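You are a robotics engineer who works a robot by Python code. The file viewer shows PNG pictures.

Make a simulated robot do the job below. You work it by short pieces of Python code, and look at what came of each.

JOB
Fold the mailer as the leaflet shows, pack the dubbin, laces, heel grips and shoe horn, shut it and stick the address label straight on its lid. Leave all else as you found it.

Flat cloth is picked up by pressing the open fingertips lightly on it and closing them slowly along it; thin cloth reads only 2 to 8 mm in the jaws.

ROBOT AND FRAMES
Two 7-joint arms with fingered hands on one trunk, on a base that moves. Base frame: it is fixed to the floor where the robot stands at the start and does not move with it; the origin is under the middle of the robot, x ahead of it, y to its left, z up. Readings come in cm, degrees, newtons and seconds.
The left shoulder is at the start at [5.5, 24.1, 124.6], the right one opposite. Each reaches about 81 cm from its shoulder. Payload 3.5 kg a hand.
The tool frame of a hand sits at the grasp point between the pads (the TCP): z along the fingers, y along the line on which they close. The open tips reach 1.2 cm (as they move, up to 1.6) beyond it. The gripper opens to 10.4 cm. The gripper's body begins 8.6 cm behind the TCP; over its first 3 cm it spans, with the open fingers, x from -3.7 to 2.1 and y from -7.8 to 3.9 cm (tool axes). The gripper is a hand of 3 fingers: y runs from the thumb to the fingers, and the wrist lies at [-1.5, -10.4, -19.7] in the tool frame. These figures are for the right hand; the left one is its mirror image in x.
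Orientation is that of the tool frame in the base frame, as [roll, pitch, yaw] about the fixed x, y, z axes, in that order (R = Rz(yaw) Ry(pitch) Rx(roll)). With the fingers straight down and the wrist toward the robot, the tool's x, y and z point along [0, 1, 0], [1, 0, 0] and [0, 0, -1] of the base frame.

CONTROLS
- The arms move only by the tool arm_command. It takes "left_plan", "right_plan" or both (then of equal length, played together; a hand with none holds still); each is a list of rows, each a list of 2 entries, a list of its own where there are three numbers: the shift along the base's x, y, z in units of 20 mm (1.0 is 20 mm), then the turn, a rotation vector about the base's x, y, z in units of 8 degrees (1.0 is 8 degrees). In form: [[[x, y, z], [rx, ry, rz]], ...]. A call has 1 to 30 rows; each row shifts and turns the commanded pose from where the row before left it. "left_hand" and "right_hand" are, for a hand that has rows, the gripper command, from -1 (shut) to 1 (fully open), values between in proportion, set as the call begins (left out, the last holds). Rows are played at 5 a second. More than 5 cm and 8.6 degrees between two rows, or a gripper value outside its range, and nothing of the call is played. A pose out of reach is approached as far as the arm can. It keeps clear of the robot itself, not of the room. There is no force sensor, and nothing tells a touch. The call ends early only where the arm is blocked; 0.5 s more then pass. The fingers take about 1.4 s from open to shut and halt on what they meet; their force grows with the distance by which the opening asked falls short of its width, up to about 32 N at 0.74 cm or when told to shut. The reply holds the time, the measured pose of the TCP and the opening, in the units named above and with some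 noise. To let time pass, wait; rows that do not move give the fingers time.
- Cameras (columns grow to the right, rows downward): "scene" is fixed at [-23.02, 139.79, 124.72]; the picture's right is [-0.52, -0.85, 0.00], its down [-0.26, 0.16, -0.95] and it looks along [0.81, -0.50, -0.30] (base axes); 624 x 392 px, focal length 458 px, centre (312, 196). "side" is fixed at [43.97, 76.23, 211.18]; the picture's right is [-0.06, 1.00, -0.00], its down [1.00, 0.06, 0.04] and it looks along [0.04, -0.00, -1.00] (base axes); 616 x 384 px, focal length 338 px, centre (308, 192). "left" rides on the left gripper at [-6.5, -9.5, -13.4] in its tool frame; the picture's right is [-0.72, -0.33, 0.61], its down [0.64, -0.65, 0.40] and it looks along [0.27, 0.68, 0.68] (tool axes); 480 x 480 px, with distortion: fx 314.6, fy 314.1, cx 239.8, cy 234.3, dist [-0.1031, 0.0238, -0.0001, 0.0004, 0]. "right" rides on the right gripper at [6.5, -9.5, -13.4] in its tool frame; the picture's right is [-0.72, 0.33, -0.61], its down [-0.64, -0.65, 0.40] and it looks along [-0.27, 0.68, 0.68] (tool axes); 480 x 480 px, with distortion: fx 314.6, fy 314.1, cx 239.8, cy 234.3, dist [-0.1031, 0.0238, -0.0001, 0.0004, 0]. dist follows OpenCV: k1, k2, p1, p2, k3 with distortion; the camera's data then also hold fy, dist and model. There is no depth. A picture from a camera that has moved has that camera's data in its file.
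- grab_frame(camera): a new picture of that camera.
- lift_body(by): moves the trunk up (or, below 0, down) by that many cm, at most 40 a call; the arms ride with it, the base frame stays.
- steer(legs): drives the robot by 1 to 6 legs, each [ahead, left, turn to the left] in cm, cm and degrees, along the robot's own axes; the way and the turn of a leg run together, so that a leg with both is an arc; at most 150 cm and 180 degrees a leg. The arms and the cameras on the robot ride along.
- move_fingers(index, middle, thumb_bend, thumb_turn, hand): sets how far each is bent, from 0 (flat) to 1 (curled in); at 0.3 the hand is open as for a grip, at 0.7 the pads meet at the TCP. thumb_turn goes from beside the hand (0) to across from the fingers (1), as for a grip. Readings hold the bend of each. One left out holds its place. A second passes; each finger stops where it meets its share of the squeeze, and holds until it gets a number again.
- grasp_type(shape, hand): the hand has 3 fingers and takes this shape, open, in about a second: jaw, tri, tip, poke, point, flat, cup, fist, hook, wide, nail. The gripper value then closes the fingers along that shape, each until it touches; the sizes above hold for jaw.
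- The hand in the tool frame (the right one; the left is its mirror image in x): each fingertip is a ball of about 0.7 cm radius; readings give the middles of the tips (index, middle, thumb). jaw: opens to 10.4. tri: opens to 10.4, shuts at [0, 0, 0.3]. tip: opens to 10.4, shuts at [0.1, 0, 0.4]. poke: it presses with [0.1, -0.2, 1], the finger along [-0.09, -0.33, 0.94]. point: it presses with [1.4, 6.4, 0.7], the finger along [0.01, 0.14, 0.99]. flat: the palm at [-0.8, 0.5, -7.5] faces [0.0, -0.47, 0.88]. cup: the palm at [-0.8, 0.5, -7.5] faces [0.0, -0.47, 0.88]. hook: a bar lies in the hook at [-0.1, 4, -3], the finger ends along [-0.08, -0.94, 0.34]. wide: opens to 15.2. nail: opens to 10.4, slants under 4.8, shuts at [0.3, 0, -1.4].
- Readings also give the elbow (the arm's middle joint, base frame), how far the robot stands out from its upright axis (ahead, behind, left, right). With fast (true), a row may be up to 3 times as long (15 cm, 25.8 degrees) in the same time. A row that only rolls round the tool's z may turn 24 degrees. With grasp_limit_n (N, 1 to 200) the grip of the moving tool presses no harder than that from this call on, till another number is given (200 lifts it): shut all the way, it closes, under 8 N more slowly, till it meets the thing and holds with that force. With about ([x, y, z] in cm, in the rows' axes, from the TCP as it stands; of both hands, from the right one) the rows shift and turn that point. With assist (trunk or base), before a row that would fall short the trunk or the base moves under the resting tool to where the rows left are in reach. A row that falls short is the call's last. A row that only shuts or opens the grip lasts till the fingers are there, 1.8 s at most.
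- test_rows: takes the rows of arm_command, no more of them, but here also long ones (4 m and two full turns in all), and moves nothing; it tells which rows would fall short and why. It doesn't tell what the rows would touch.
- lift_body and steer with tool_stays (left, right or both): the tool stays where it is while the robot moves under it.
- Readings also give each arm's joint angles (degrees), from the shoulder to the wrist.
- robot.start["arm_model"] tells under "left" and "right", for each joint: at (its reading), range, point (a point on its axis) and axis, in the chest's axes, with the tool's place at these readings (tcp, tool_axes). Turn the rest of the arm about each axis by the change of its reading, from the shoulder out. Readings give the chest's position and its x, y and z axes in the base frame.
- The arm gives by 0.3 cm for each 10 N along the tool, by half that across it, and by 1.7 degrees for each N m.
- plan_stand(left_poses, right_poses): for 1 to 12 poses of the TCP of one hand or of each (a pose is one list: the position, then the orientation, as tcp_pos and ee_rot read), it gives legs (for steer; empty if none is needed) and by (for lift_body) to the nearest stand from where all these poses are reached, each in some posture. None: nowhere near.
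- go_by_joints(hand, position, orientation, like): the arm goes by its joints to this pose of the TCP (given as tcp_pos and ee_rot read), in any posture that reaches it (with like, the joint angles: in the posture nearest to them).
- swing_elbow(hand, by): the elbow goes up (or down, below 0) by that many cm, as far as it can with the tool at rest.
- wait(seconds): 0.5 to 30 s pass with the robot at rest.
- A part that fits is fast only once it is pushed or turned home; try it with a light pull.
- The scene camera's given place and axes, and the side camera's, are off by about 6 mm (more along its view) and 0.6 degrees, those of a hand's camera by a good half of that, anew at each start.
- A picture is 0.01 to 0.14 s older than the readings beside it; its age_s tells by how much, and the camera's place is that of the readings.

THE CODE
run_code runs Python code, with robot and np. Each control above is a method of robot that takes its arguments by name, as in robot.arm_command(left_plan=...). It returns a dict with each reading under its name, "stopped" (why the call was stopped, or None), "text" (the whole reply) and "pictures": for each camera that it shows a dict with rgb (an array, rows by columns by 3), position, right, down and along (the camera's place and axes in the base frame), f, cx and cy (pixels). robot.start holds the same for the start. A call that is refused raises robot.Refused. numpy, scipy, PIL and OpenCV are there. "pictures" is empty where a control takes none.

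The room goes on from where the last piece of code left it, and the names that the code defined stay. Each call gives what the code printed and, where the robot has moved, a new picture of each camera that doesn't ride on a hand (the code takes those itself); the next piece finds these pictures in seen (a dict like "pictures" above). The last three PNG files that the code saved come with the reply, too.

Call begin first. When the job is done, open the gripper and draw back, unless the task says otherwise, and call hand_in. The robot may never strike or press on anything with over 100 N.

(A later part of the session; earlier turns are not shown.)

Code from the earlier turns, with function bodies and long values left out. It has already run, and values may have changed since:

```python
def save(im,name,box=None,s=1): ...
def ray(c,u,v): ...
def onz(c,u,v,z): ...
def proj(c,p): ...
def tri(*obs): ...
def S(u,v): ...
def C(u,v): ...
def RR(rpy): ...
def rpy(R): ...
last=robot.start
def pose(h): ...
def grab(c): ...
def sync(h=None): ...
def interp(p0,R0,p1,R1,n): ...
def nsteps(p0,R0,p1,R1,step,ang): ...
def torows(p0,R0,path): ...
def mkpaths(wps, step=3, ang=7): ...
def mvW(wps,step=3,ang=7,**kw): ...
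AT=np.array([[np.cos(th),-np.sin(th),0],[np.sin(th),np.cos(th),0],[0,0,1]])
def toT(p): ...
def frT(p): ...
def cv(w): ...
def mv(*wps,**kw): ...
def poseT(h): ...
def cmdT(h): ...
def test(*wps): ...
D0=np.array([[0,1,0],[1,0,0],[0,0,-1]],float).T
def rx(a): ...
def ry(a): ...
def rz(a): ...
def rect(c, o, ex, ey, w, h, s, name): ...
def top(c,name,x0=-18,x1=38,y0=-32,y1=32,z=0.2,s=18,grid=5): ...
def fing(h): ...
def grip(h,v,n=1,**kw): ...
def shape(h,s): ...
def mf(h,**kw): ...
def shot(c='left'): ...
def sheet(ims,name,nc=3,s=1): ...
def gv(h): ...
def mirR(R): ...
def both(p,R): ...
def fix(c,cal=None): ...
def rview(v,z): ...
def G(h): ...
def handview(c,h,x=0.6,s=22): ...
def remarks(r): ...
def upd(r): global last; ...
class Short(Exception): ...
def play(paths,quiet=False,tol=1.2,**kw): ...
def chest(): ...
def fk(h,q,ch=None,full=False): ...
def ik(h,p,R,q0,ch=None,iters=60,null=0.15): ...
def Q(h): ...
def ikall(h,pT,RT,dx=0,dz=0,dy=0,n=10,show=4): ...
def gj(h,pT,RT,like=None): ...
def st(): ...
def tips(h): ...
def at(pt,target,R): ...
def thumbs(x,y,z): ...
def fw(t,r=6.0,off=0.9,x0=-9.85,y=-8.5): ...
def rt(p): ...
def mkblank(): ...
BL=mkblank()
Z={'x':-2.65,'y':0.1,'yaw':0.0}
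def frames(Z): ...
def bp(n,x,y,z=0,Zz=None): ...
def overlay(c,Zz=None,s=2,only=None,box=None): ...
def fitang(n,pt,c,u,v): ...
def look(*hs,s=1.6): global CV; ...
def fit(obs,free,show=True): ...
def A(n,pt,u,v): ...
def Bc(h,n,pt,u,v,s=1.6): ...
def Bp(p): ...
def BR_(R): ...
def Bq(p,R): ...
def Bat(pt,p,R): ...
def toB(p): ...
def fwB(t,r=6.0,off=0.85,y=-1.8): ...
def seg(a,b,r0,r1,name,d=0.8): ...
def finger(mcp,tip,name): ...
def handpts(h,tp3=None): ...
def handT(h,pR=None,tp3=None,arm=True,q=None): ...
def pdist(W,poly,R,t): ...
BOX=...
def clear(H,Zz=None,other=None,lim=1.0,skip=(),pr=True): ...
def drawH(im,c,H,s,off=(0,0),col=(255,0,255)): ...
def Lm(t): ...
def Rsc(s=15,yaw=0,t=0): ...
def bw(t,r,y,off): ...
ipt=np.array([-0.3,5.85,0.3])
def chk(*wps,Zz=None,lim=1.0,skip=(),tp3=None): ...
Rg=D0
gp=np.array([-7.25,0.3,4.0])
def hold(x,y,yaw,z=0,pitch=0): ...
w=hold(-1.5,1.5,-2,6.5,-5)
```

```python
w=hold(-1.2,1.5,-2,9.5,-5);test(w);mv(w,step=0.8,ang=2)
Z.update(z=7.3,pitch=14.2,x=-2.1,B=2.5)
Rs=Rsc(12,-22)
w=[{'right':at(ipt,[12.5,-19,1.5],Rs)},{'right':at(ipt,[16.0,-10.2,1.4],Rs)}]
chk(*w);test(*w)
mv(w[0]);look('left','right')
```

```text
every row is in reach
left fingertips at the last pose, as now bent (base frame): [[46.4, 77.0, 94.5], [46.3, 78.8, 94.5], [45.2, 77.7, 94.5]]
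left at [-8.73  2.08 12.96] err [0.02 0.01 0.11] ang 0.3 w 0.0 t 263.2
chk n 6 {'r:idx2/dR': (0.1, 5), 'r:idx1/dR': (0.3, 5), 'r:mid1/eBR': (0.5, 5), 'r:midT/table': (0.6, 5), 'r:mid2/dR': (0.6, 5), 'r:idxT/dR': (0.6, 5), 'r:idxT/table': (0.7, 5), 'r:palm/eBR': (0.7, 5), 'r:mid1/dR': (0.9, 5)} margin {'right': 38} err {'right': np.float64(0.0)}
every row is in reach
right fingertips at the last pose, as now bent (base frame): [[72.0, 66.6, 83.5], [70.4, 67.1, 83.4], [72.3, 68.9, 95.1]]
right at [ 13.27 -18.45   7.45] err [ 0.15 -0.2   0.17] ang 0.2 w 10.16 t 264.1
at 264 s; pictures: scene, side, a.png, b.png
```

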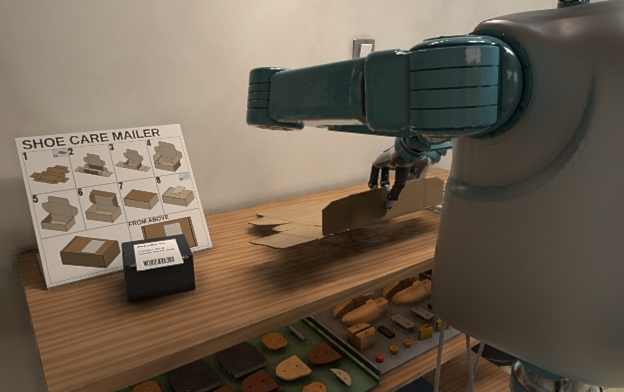

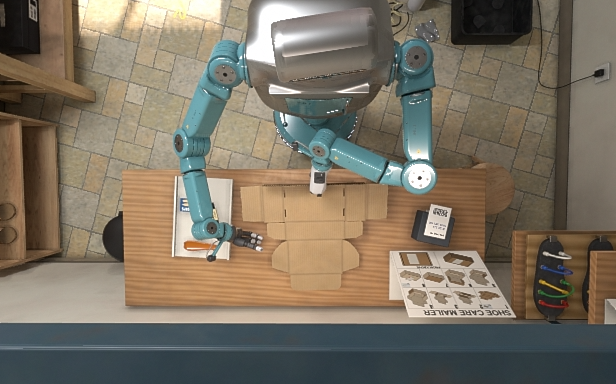

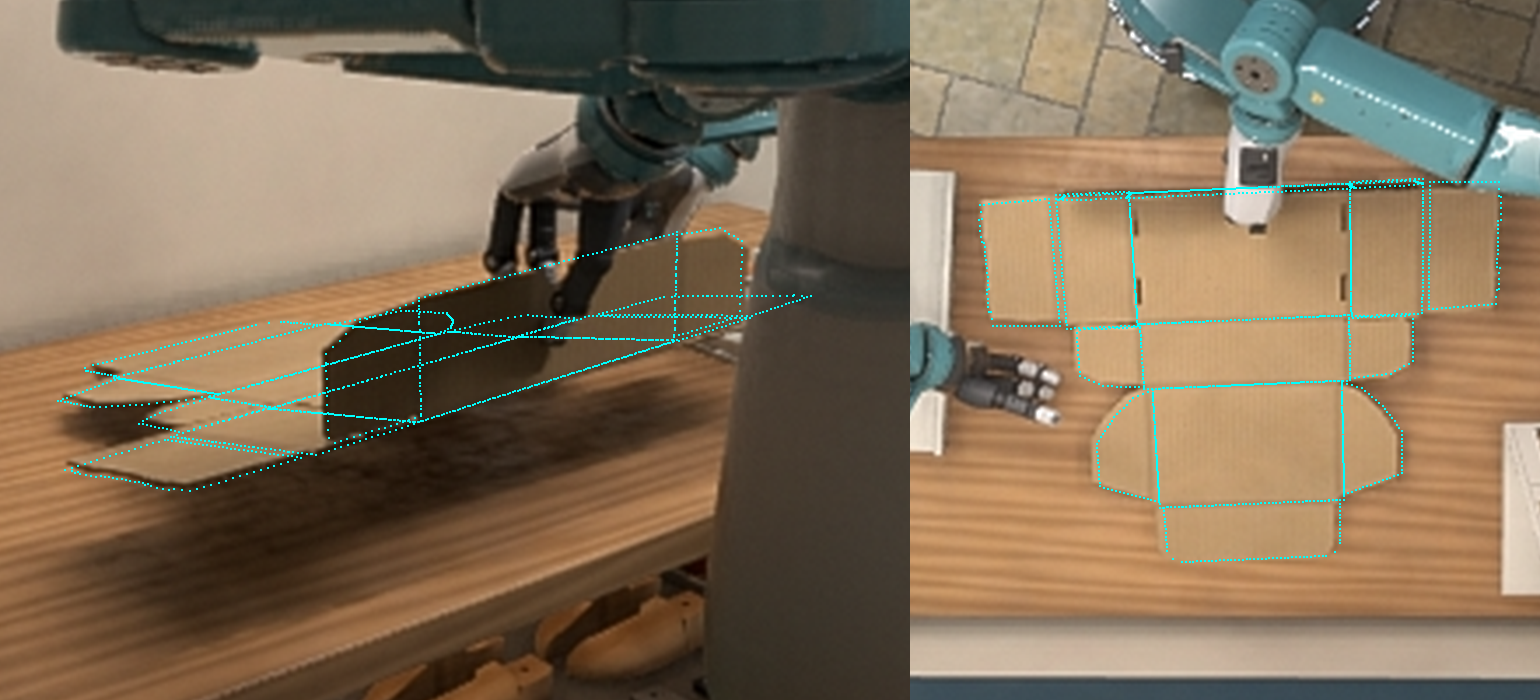

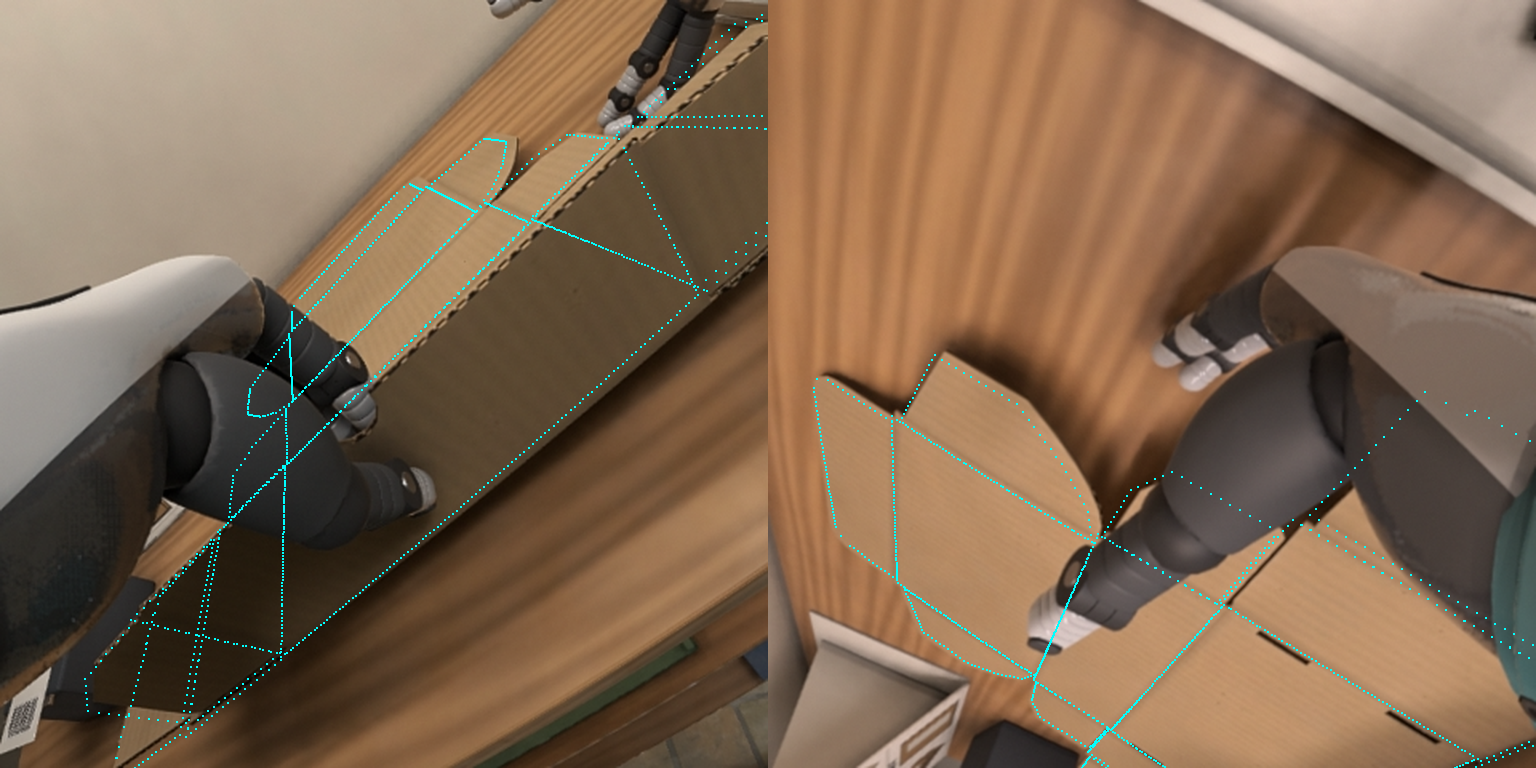

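```python
mv(w[1],step=1)
ims=[overlay(G('right'),s=1.6)]
mv(hold(-1.7,1.5,-2,5,-3),hold(-2.2,1.5,-1,0.15,0),step=0.8,ang=2)
Z.update(x=-2.2,y=1.6,yaw=1.5,z=0.05,pitch=0,roll=0,B=10,F=88)
look('left','right');save(ims[0],'c.png')
```

```text
right at [16.57 -9.43  7.23] err [-0.06  0.03  0.05] ang 0.2 w 10.16 t 266.5
left at [-9.26  2.08  4.02] err [ 0.18  0.15 -0.13] ang 0.1 w 0.0 t 269.4
at 269 s; pictures: scene, side, a.png, b.png, c.png
```

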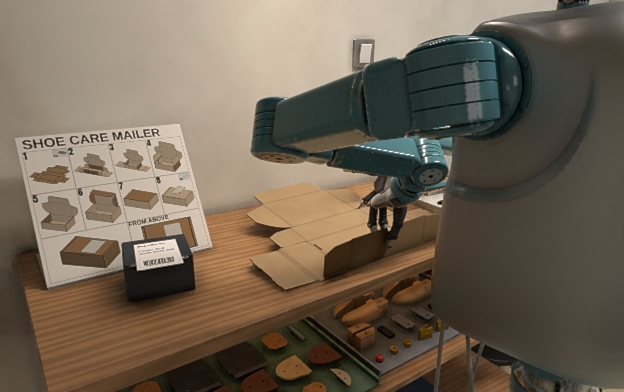

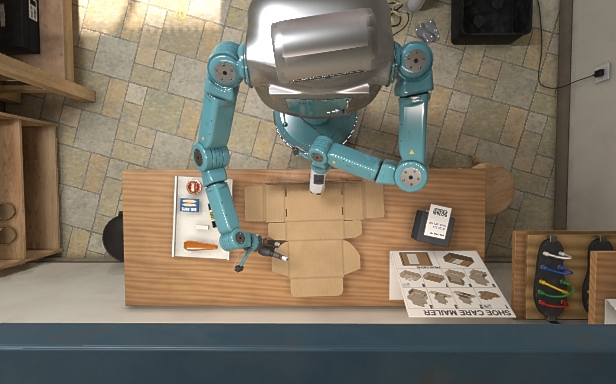

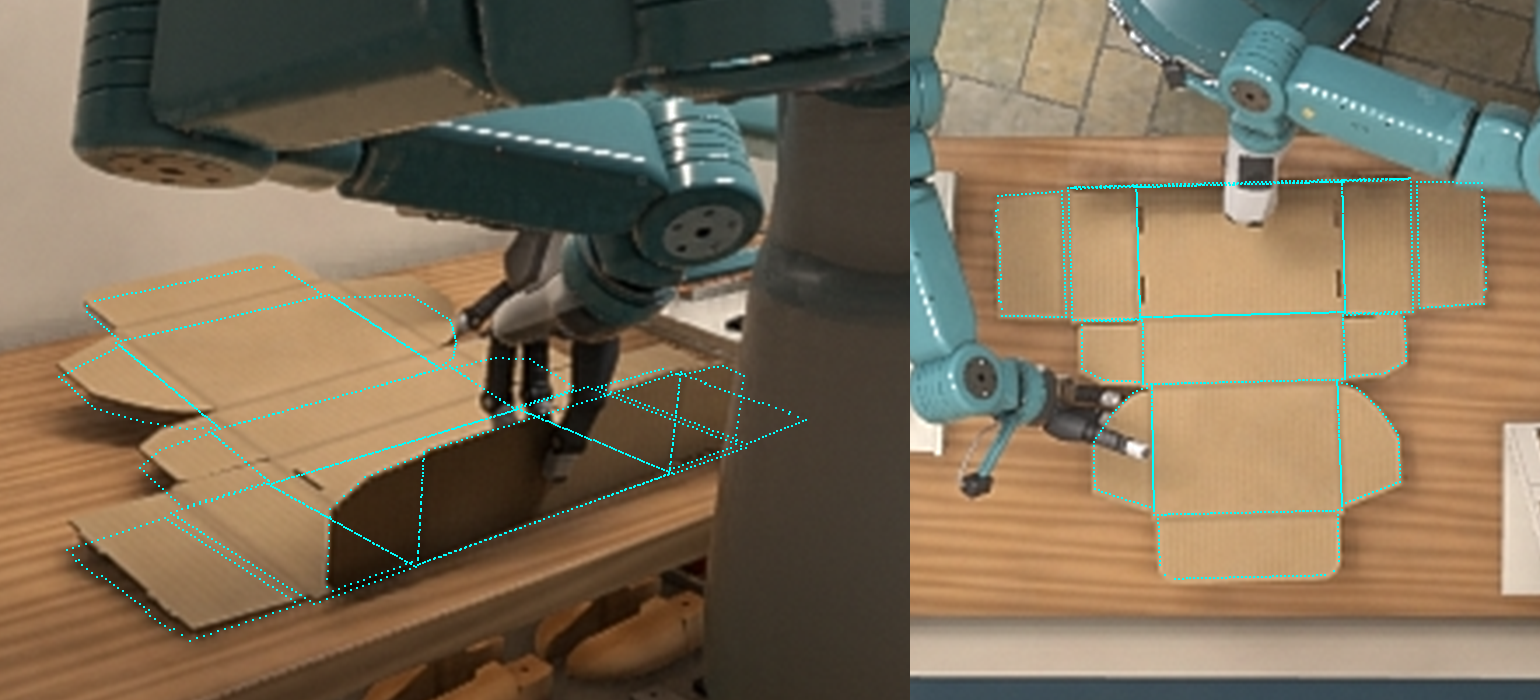

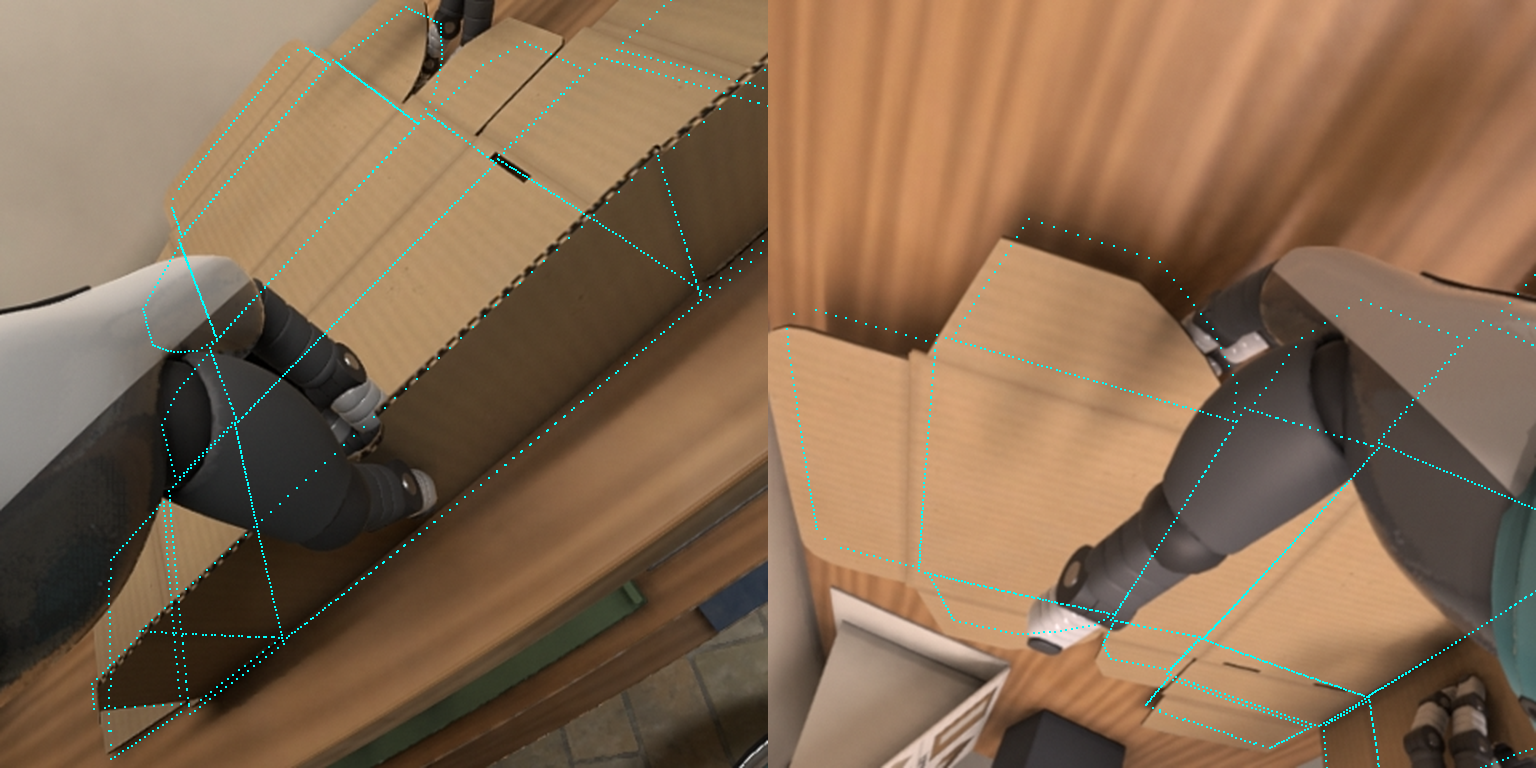

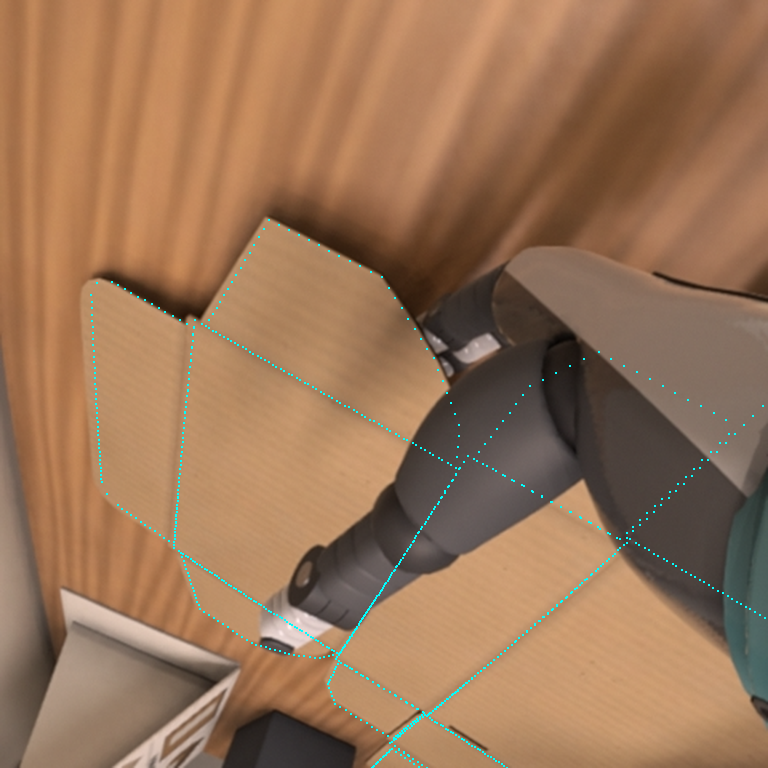

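```python
grip('left',0.0,grasp_limit_n=200)
mv({'left':([-8.5,2,11],None)},{'left':([-3,3,15],rz(-48)@D0)},step=2)
shape('left','flat');upd(robot.wait(seconds=0.5));mf('left',index=0.22,middle=0.25);print(fing('left'))
look('left','right')
```

```text
left at [-3.02  2.95 14.85] err [-0.02 -0.05 -0.15] ang 0.3 w 5.04 t 273.9
('fingers', 4.36, [0.24, 0.25, 0.33, 0.09], [[-0.69, 6.59, -0.06], [1.11, 6.78, 0.36], [-4.03, 5.73, -4.69]])
at 277 s; pictures: scene, side, a.png, b.png
```

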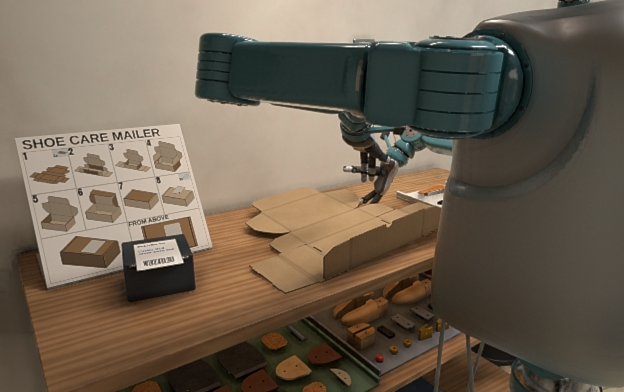

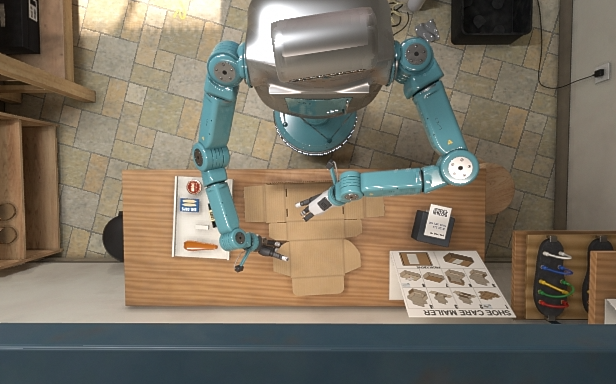

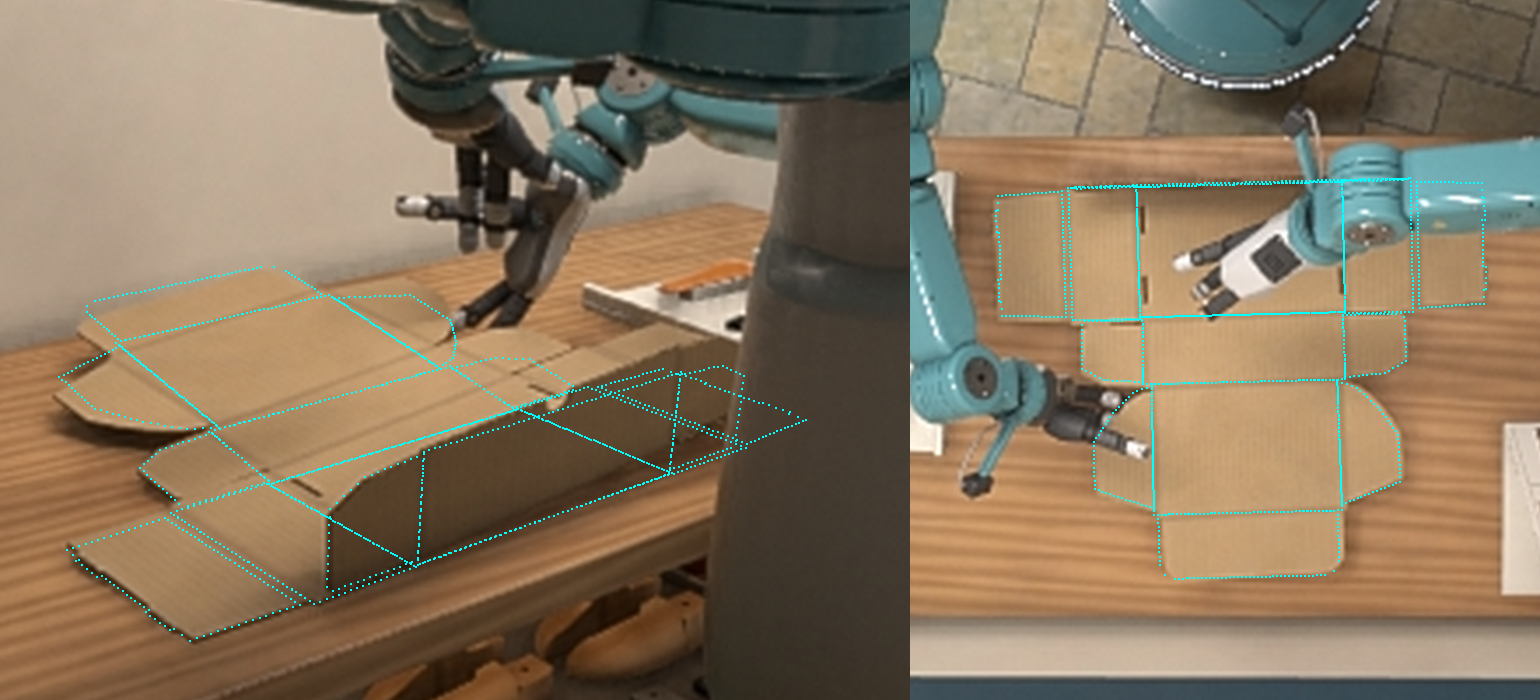

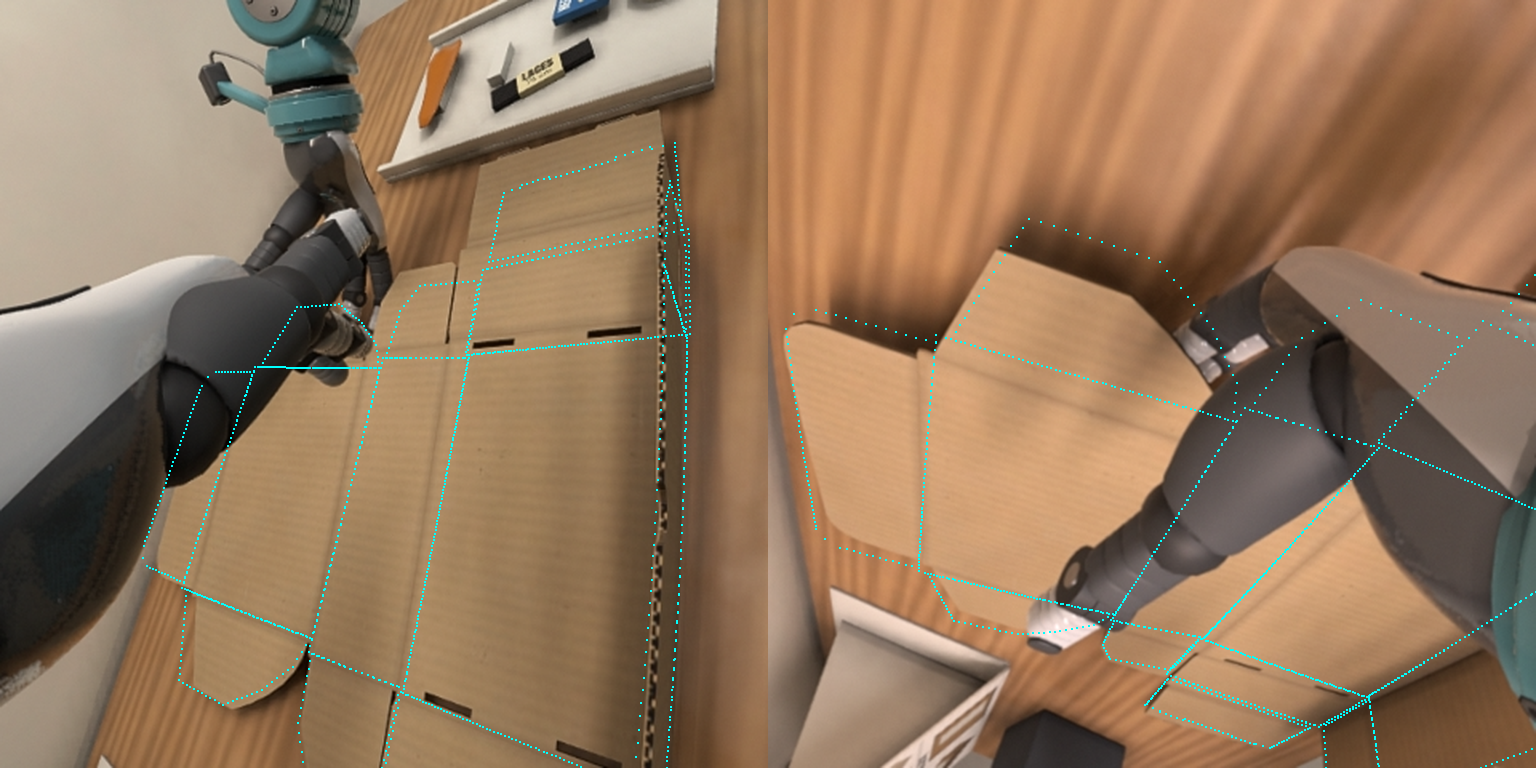

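```python
from scipy.optimize import minimize
Z.update(x=-2.1,y=1.7,yaw=1.5)
lp=np.array(last['left_fingertips'])[1]
Zo=dict(Z,B=120,lid=7,dR=5)
def mind(H,Zz,skipfn,other=None,cap=2.0):
    o=clear(H,Zz,other,lim=cap,pr=False);o={k:v for k,v in o.items() if not skipfn(k)}
    return o
def fastclear(H,Zz,mask_tip,tipok,other=None):
    W,r,nm=H;ds=[]
    for n,(R,t) in frames(Zz).items():
        d=pdist(W,BL[n][3],R,t)-r
        if n in tipok: d=np.where(mask_tip,9,d)
        ds.append(d)
    for n,(lo,hi) in BOX.items():
        d=np.linalg.norm(W-np.clip(W,lo,hi),axis=1)-r
        if n in tipok: d=np.where(mask_tip,9,d)
        ds.append(d)
    if other: ds.append((np.linalg.norm(W[:,None]-other[0][None],axis=2)-other[1][None]).min(1)-r)
    return np.array(ds)
def Rhold(a): return rz(a[0])@ry(-a[1])@rx(a[2])@D0
def f(a):
    H=handT('left',Bat(lp,[a[3],a[4],0.9],Rhold(a)),arm=False);m=np.array([n[-1] in'T2' and n[:2]!='th' for n in H[2]])
    d=fastclear(H,Zo,m,('floor','table','sR'))
    return np.log(np.exp(-3*d.min(1)).sum())/3+0.03*(a[4]+9)**2+0.03*(a[3]-4.5)**2+0.0005*a[2]**2
best=min((minimize(f,[y0,p0_,0,4,-9],method='Nelder-Mead',options=dict(maxfev=350,initial_simplex=np.array([y0,p0_,0,4,-9])+np.vstack([np.zeros(5),np.diag([8,5,10,1,1])]))) for y0,p0_ in((-40,15),(-60,20))),key=lambda s:s.fun)
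print(best.x,best.fun);ah=best.x
pRh=Bat(lp,[ah[3],ah[4],0.9],Rhold(ah));clear(handT('left',pRh),Zo,lim=2)
```

```text
[-8.35  2.99 -7.43  2.6  -8.  ] -0.4000779086464644
    {'midT/floor': -0.0, 'midT/table': 0.2, 'idxT/floor': 0.6, 'fore/tuck': 0.6, 'idxT/table': 0.8, 'th1/F': 0.9, 'mid1/lid': 1.0, 'palm/lid': 1.0, 'idx1/lid': 1.1, 'thT/dR': 1.1, 'idx1/B': 1.3, 'idxT/sR': 1.3, 'th2/F': 1.4, 'idx2/B': 1.4, 'idx2/lid': 1.4, 'th1/eFR': 1.5, 'idx1/dR': 1.5, 'mid2/floor': 1.6, 'th2/eFR': 1.6, 'idx2/dR': 1.6, 'palm/F': 1.7, 'mid1/B': 1.8, 'mid2/table': 1.8, 'mid2/B': 1.9, 'mid2/lid': 1.9, 'idx1/eBR': 2.0}
at 277 s; pictures: none, as the robot has not moved
```

```python
for a in ([-8,3,-7,2.6,-8],[-20,6,-7,3,-8.3],[-25,10,-7,3.5,-8.3],[-30,10,-10,3.2,-8.3]):
    pR=Bat(lp,[a[3],a[4],0.9],Rhold(a));q,e,mg=ik('left',frT(pR[0]),AT@pR[1],Q('left'));print(a,round(e,1),round(mg),np.round(q))
    clear(handT('left',pR,q=q),Zo,lim=1.2,skip=('table','floor'))
```

```text
[-8, 3, -7, 2.6, -8] 0.0 28 [ 57.   5. -89. 100.  11. -85.  89.]
    {'th1/F': 0.9, 'palm/lid': 1.0, 'mid1/lid': 1.1, 'idx1/lid': 1.1, 'thT/dR': 1.1}
[-20, 6, -7, 3, -8.3] 0.0 35 [ 56.  12. -88. 103.  10. -74.  78.]
    {'th1/F': 0.7, 'palm/lid': 0.7, 'mid1/lid': 0.8, 'idxT/sR': 1.1}
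[-25, 10, -7, 3.5, -8.3] 0.0 38 [ 53.  15. -86. 104.   5. -67.  73.]
    {'th1/F': 0.5, 'palm/F': 0.7, 'palm/lid': 0.7, 'mid1/lid': 0.8}
[-30, 10, -10, 3.2, -8.3] 0.0 39 [ 53.  19. -86. 105.  10. -58.  69.]
    {'palm/lid': 0.6, 'th1/F': 0.7, 'mid1/lid': 0.7, 'palm/F': 0.8}
at 277 s; pictures: none, as the robot has not moved
```

```python
Rh=Rhold([-20,6,-7]);hp=np.array([3.3,-8.3,0])
w=[{'left':Bat(lp,hp+[0,0,9],Rh)},{'left':Bat(lp,hp+[0,0,3.5],Rh)}];test(*w,{'left':Bat(lp,hp+[0,0,0.5],Rh)})
mv(*w)
mv({'left':Bat(lp,hp+[0,0,0.45],Rh)},step=0.5);print(toB(tips('left')))
Z.update(B=12);look('left','right')
```

```text
every row is in reach
left fingertips at the last pose, as now bent (base frame): [[55.7, 68.1, 83.1], [56.5, 69.7, 82.5], [53.6, 65.8, 88.0]]
left at [-5.23 -5.36  3.2 ] err [ 0.14  0.   -0.08] ang 0.3 w 4.36 t 278.5
left at [-5.07 -5.35  0.65] err [0.29 0.   0.42] ang 1.0 w 4.31 t 280.4
[[  2.75  -9.94   1.62]
 [  3.54  -8.22   1.1 ]
 [  0.36 -11.93   6.45]]
at 280 s; pictures: scene, side, a.png, b.png
```

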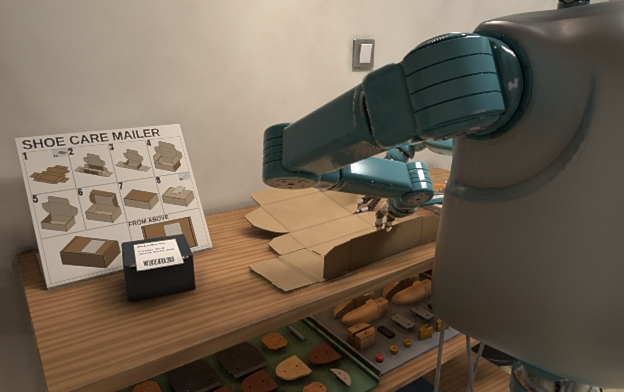

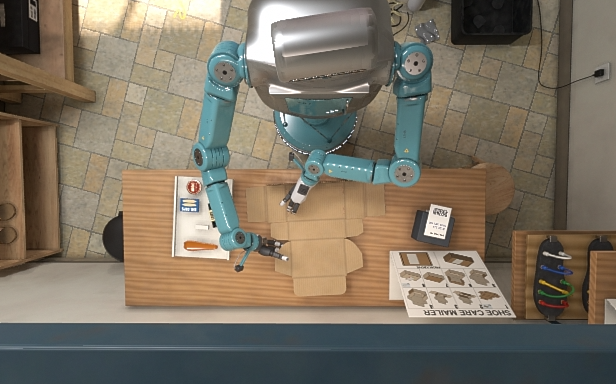

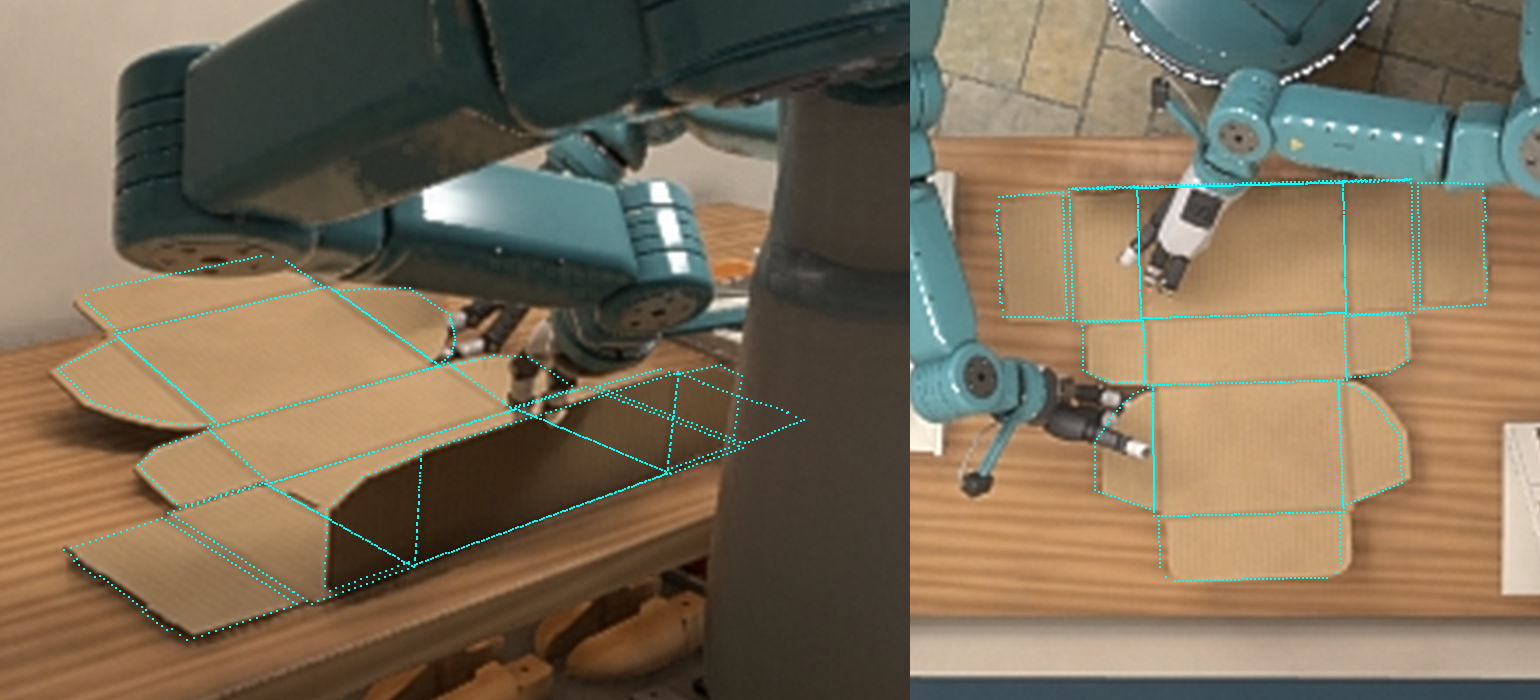

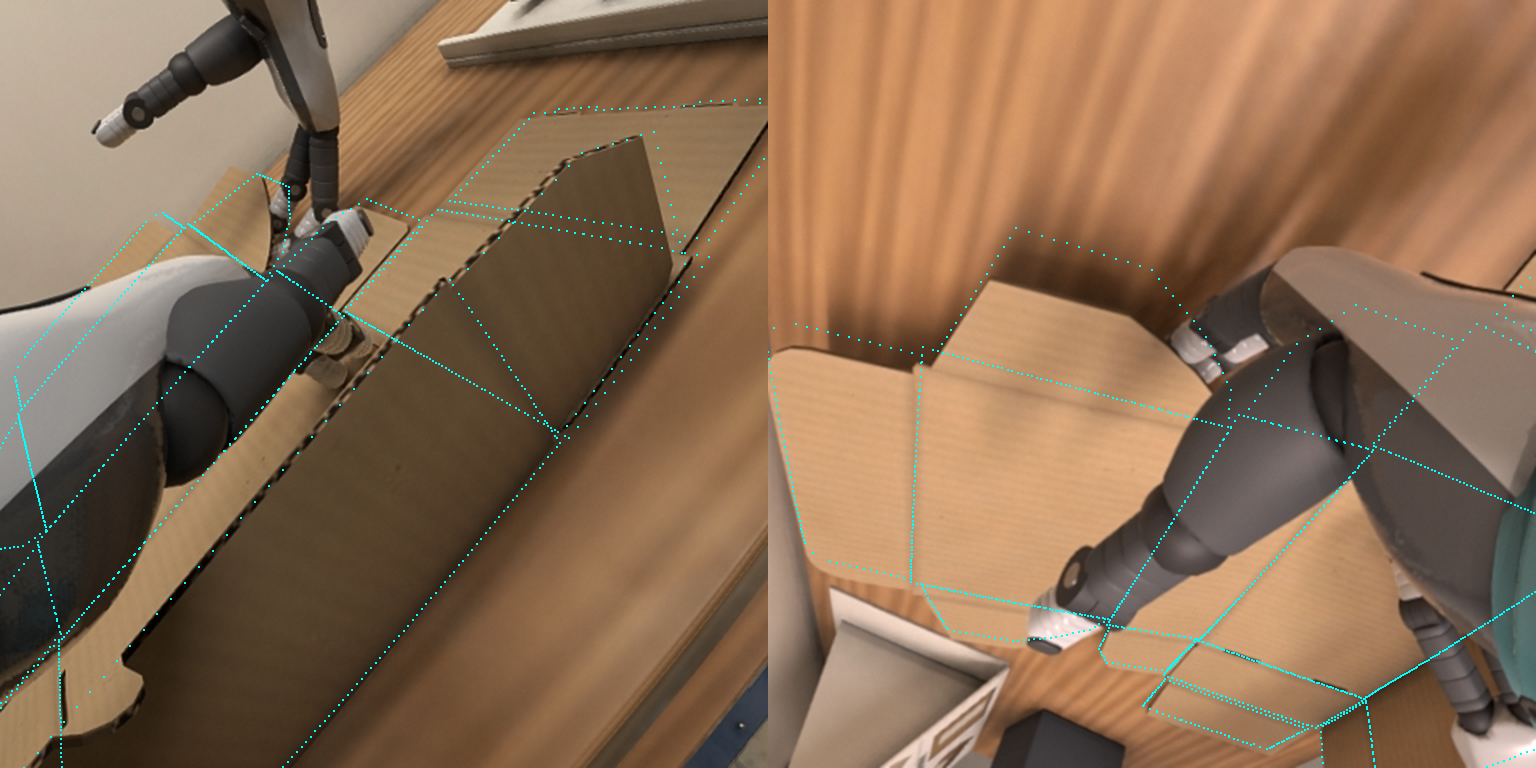

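```python
fit([A('iL',(-6.6,26.45),194,636),A('iL',(6.6,26.45),68,552),A('dL',(25.5,16.45),50,373),Bc('right','dR',(25.5,-16.45),990,281),Bc('right','dR',(20.5,-16.45),1127,315),Bc('right','tuck',(28.35,-9.65),914,372),
 Bc('left','iR',(6.6,-26.45),522,120),Bc('left','F',(-14.35,-11),444,280),Bc('left','F',(-7.15,-11),553,432),Bc('left','sR',(-7.3,-18.7),692,258),A('tuck',(35.05,0),1260,575),A('dL',(25.5,16.45),1411,477)],['x','y','yaw','F','B','lid','dR'])
print(toB(tips('right')))
def Rs2(s,yaw,t): return ry(-t)@rz(yaw)@rx(90-s)@rz(-90)@D0
w=[{'right':Bat(ipt,[17.6,-11.8,2.2],Rs2(2,-20,8))},{'right':Bat(ipt,bw(25,10,-9.8,0.9),Rs2(-5,-15,20))}]
test(*w);clear(handT('right',w[1]['right']),dict(Z,B=25,dR=3,lid=2),handT('left'))
mv(*w,step=0.6,ang=3)
Z.update(B=25,dR=3,lid=2);look('left','right')
```

```text
{'x': -2.07, 'y': 1.92, 'yaw': 3.07, 'F': 86.56, 'B': 7.67, 'lid': 7.01, 'dR': 18.57} res [2.8 1.6 0.2 1.8 3.2 0.5 1.4 0.8 4.  2.  1.3 0.5]
[[ 18.17 -13.03   2.39]
 [ 16.51 -12.76   1.33]
 [ 18.65 -11.15  13.03]]
every row is in reach
right fingertips at the last pose, as now bent (base frame): [[70.5, 69.9, 86.8], [69.3, 70.1, 85.2], [66.2, 68.4, 96.7]]
    {'idxT/lid': -0.8, 'idxT/dR': -0.8, 'idx2/dR': -0.8, 'idx1/dR': -0.8, 'mid2/dR': -0.3, 'mid1/dR': -0.3, 'mid1/eBR': -0.2, 'midT/dR': -0.1, 'midT/lid': -0.0, 'mid2/eBR': 0.3, 'mid2/lid': 0.4, 'idx2/lid': 0.5, 'palm/eBR': 0.5, 'mid2/B': 0.6, 'midT/B': 0.9}
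right at [13.24 -8.02  9.04] err [ 0.08 -0.09  0.1 ] ang 0.3 w 10.04 t 283.3
at 283 s; pictures: scene, side, a.png, b.png
```

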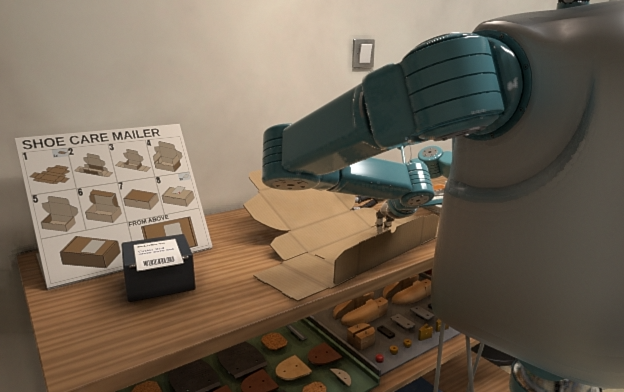

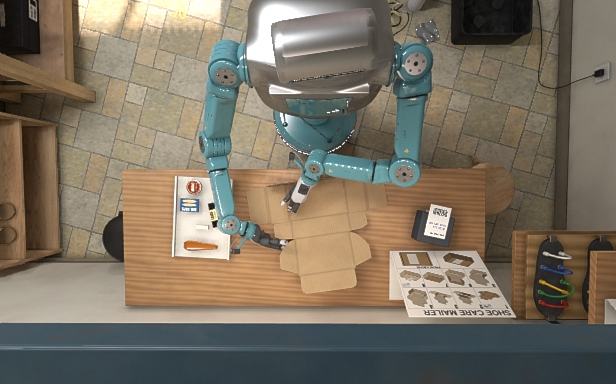

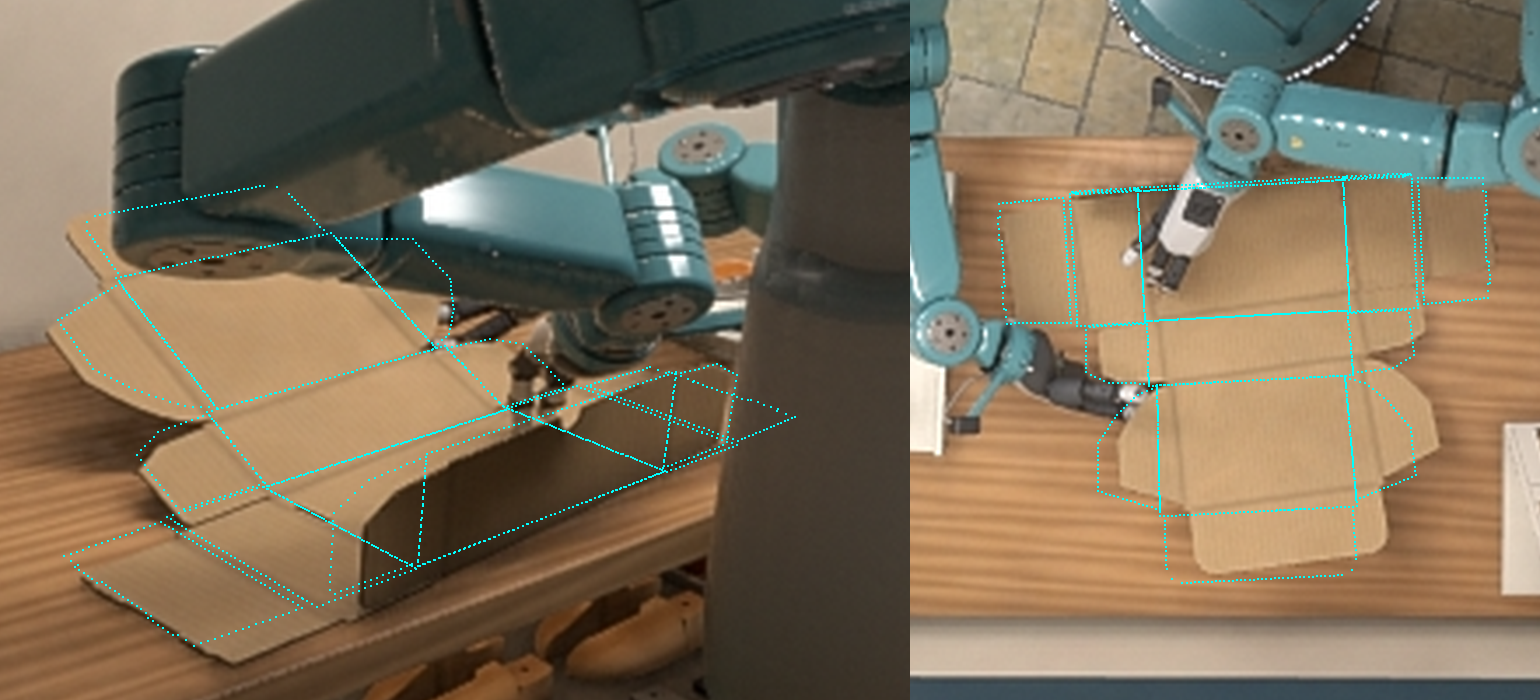

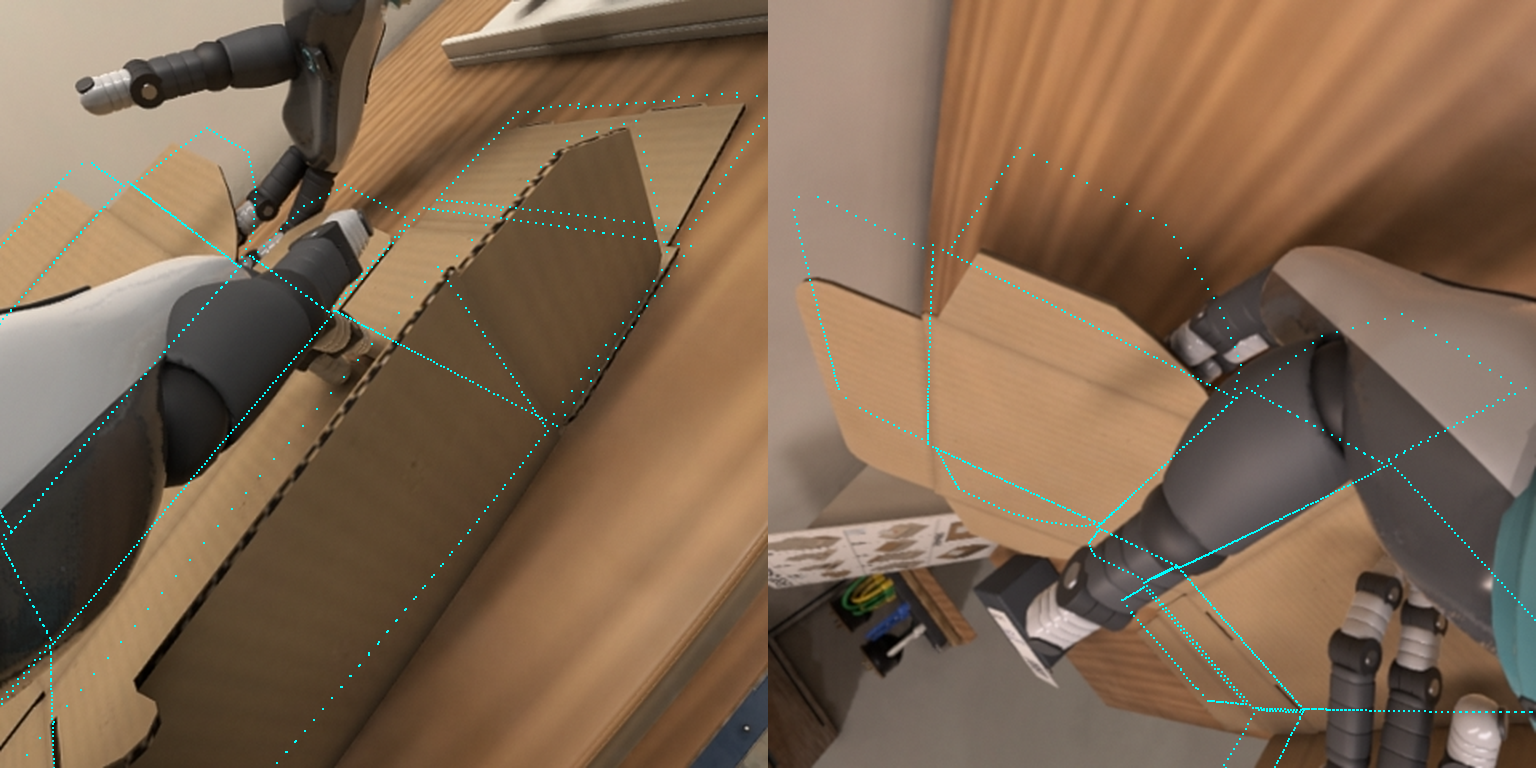

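```python
Z.update(yaw=8,dR=25,lid=8,B=15)
fit([A('iL',(-6.6,26.45),234,663),A('iL',(6.6,26.45),82,582),A('dL',(25.5,16.45),48,335),Bc('right','dR',(25.5,-16.45),979,254),Bc('right','dR',(20.5,-16.45),1118,308),Bc('right','tuck',(28.35,-9.65),922,316),
 Bc('left','iR',(-6.6,-26.45),743,104),Bc('left','F',(-14.35,-11),451,270),Bc('left','F',(-7.15,-11),561,425),Bc('left','sR',(-7.3,-18.7),679,248),A('dL',(25.5,16.45),1439,447),A('eBL',(12.6,17.7),141,470),A('lid',(28.35,-10.1),1186,510)],['x','y','yaw','F','B','lid','dR'])
print(toB(tips('right')))
R_,t_=frames(Z)['lid'];print('in lid frame',(tips('right')-t_)@R_)
look('left','right')
```

```text
{'x': -3.28, 'y': 2.45, 'yaw': 8.05, 'F': 85.16, 'B': 26.21, 'lid': 3.89, 'dR': 15.58} res [2.7 0.7 1.5 2.5 2.2 2.6 3.8 0.9 7.5 2.7 0.4 0.9 0.4]
[[ 17.31 -12.21   4.94]
 [ 16.24 -11.74   3.25]
 [ 12.87 -12.9   14.71]]
in lid frame [[ 18.41 -12.21  -0.37]
 [ 16.63 -11.74  -1.3 ]
 [ 19.47 -12.9   10.31]]
at 284 s; pictures: a.png, b.png
```

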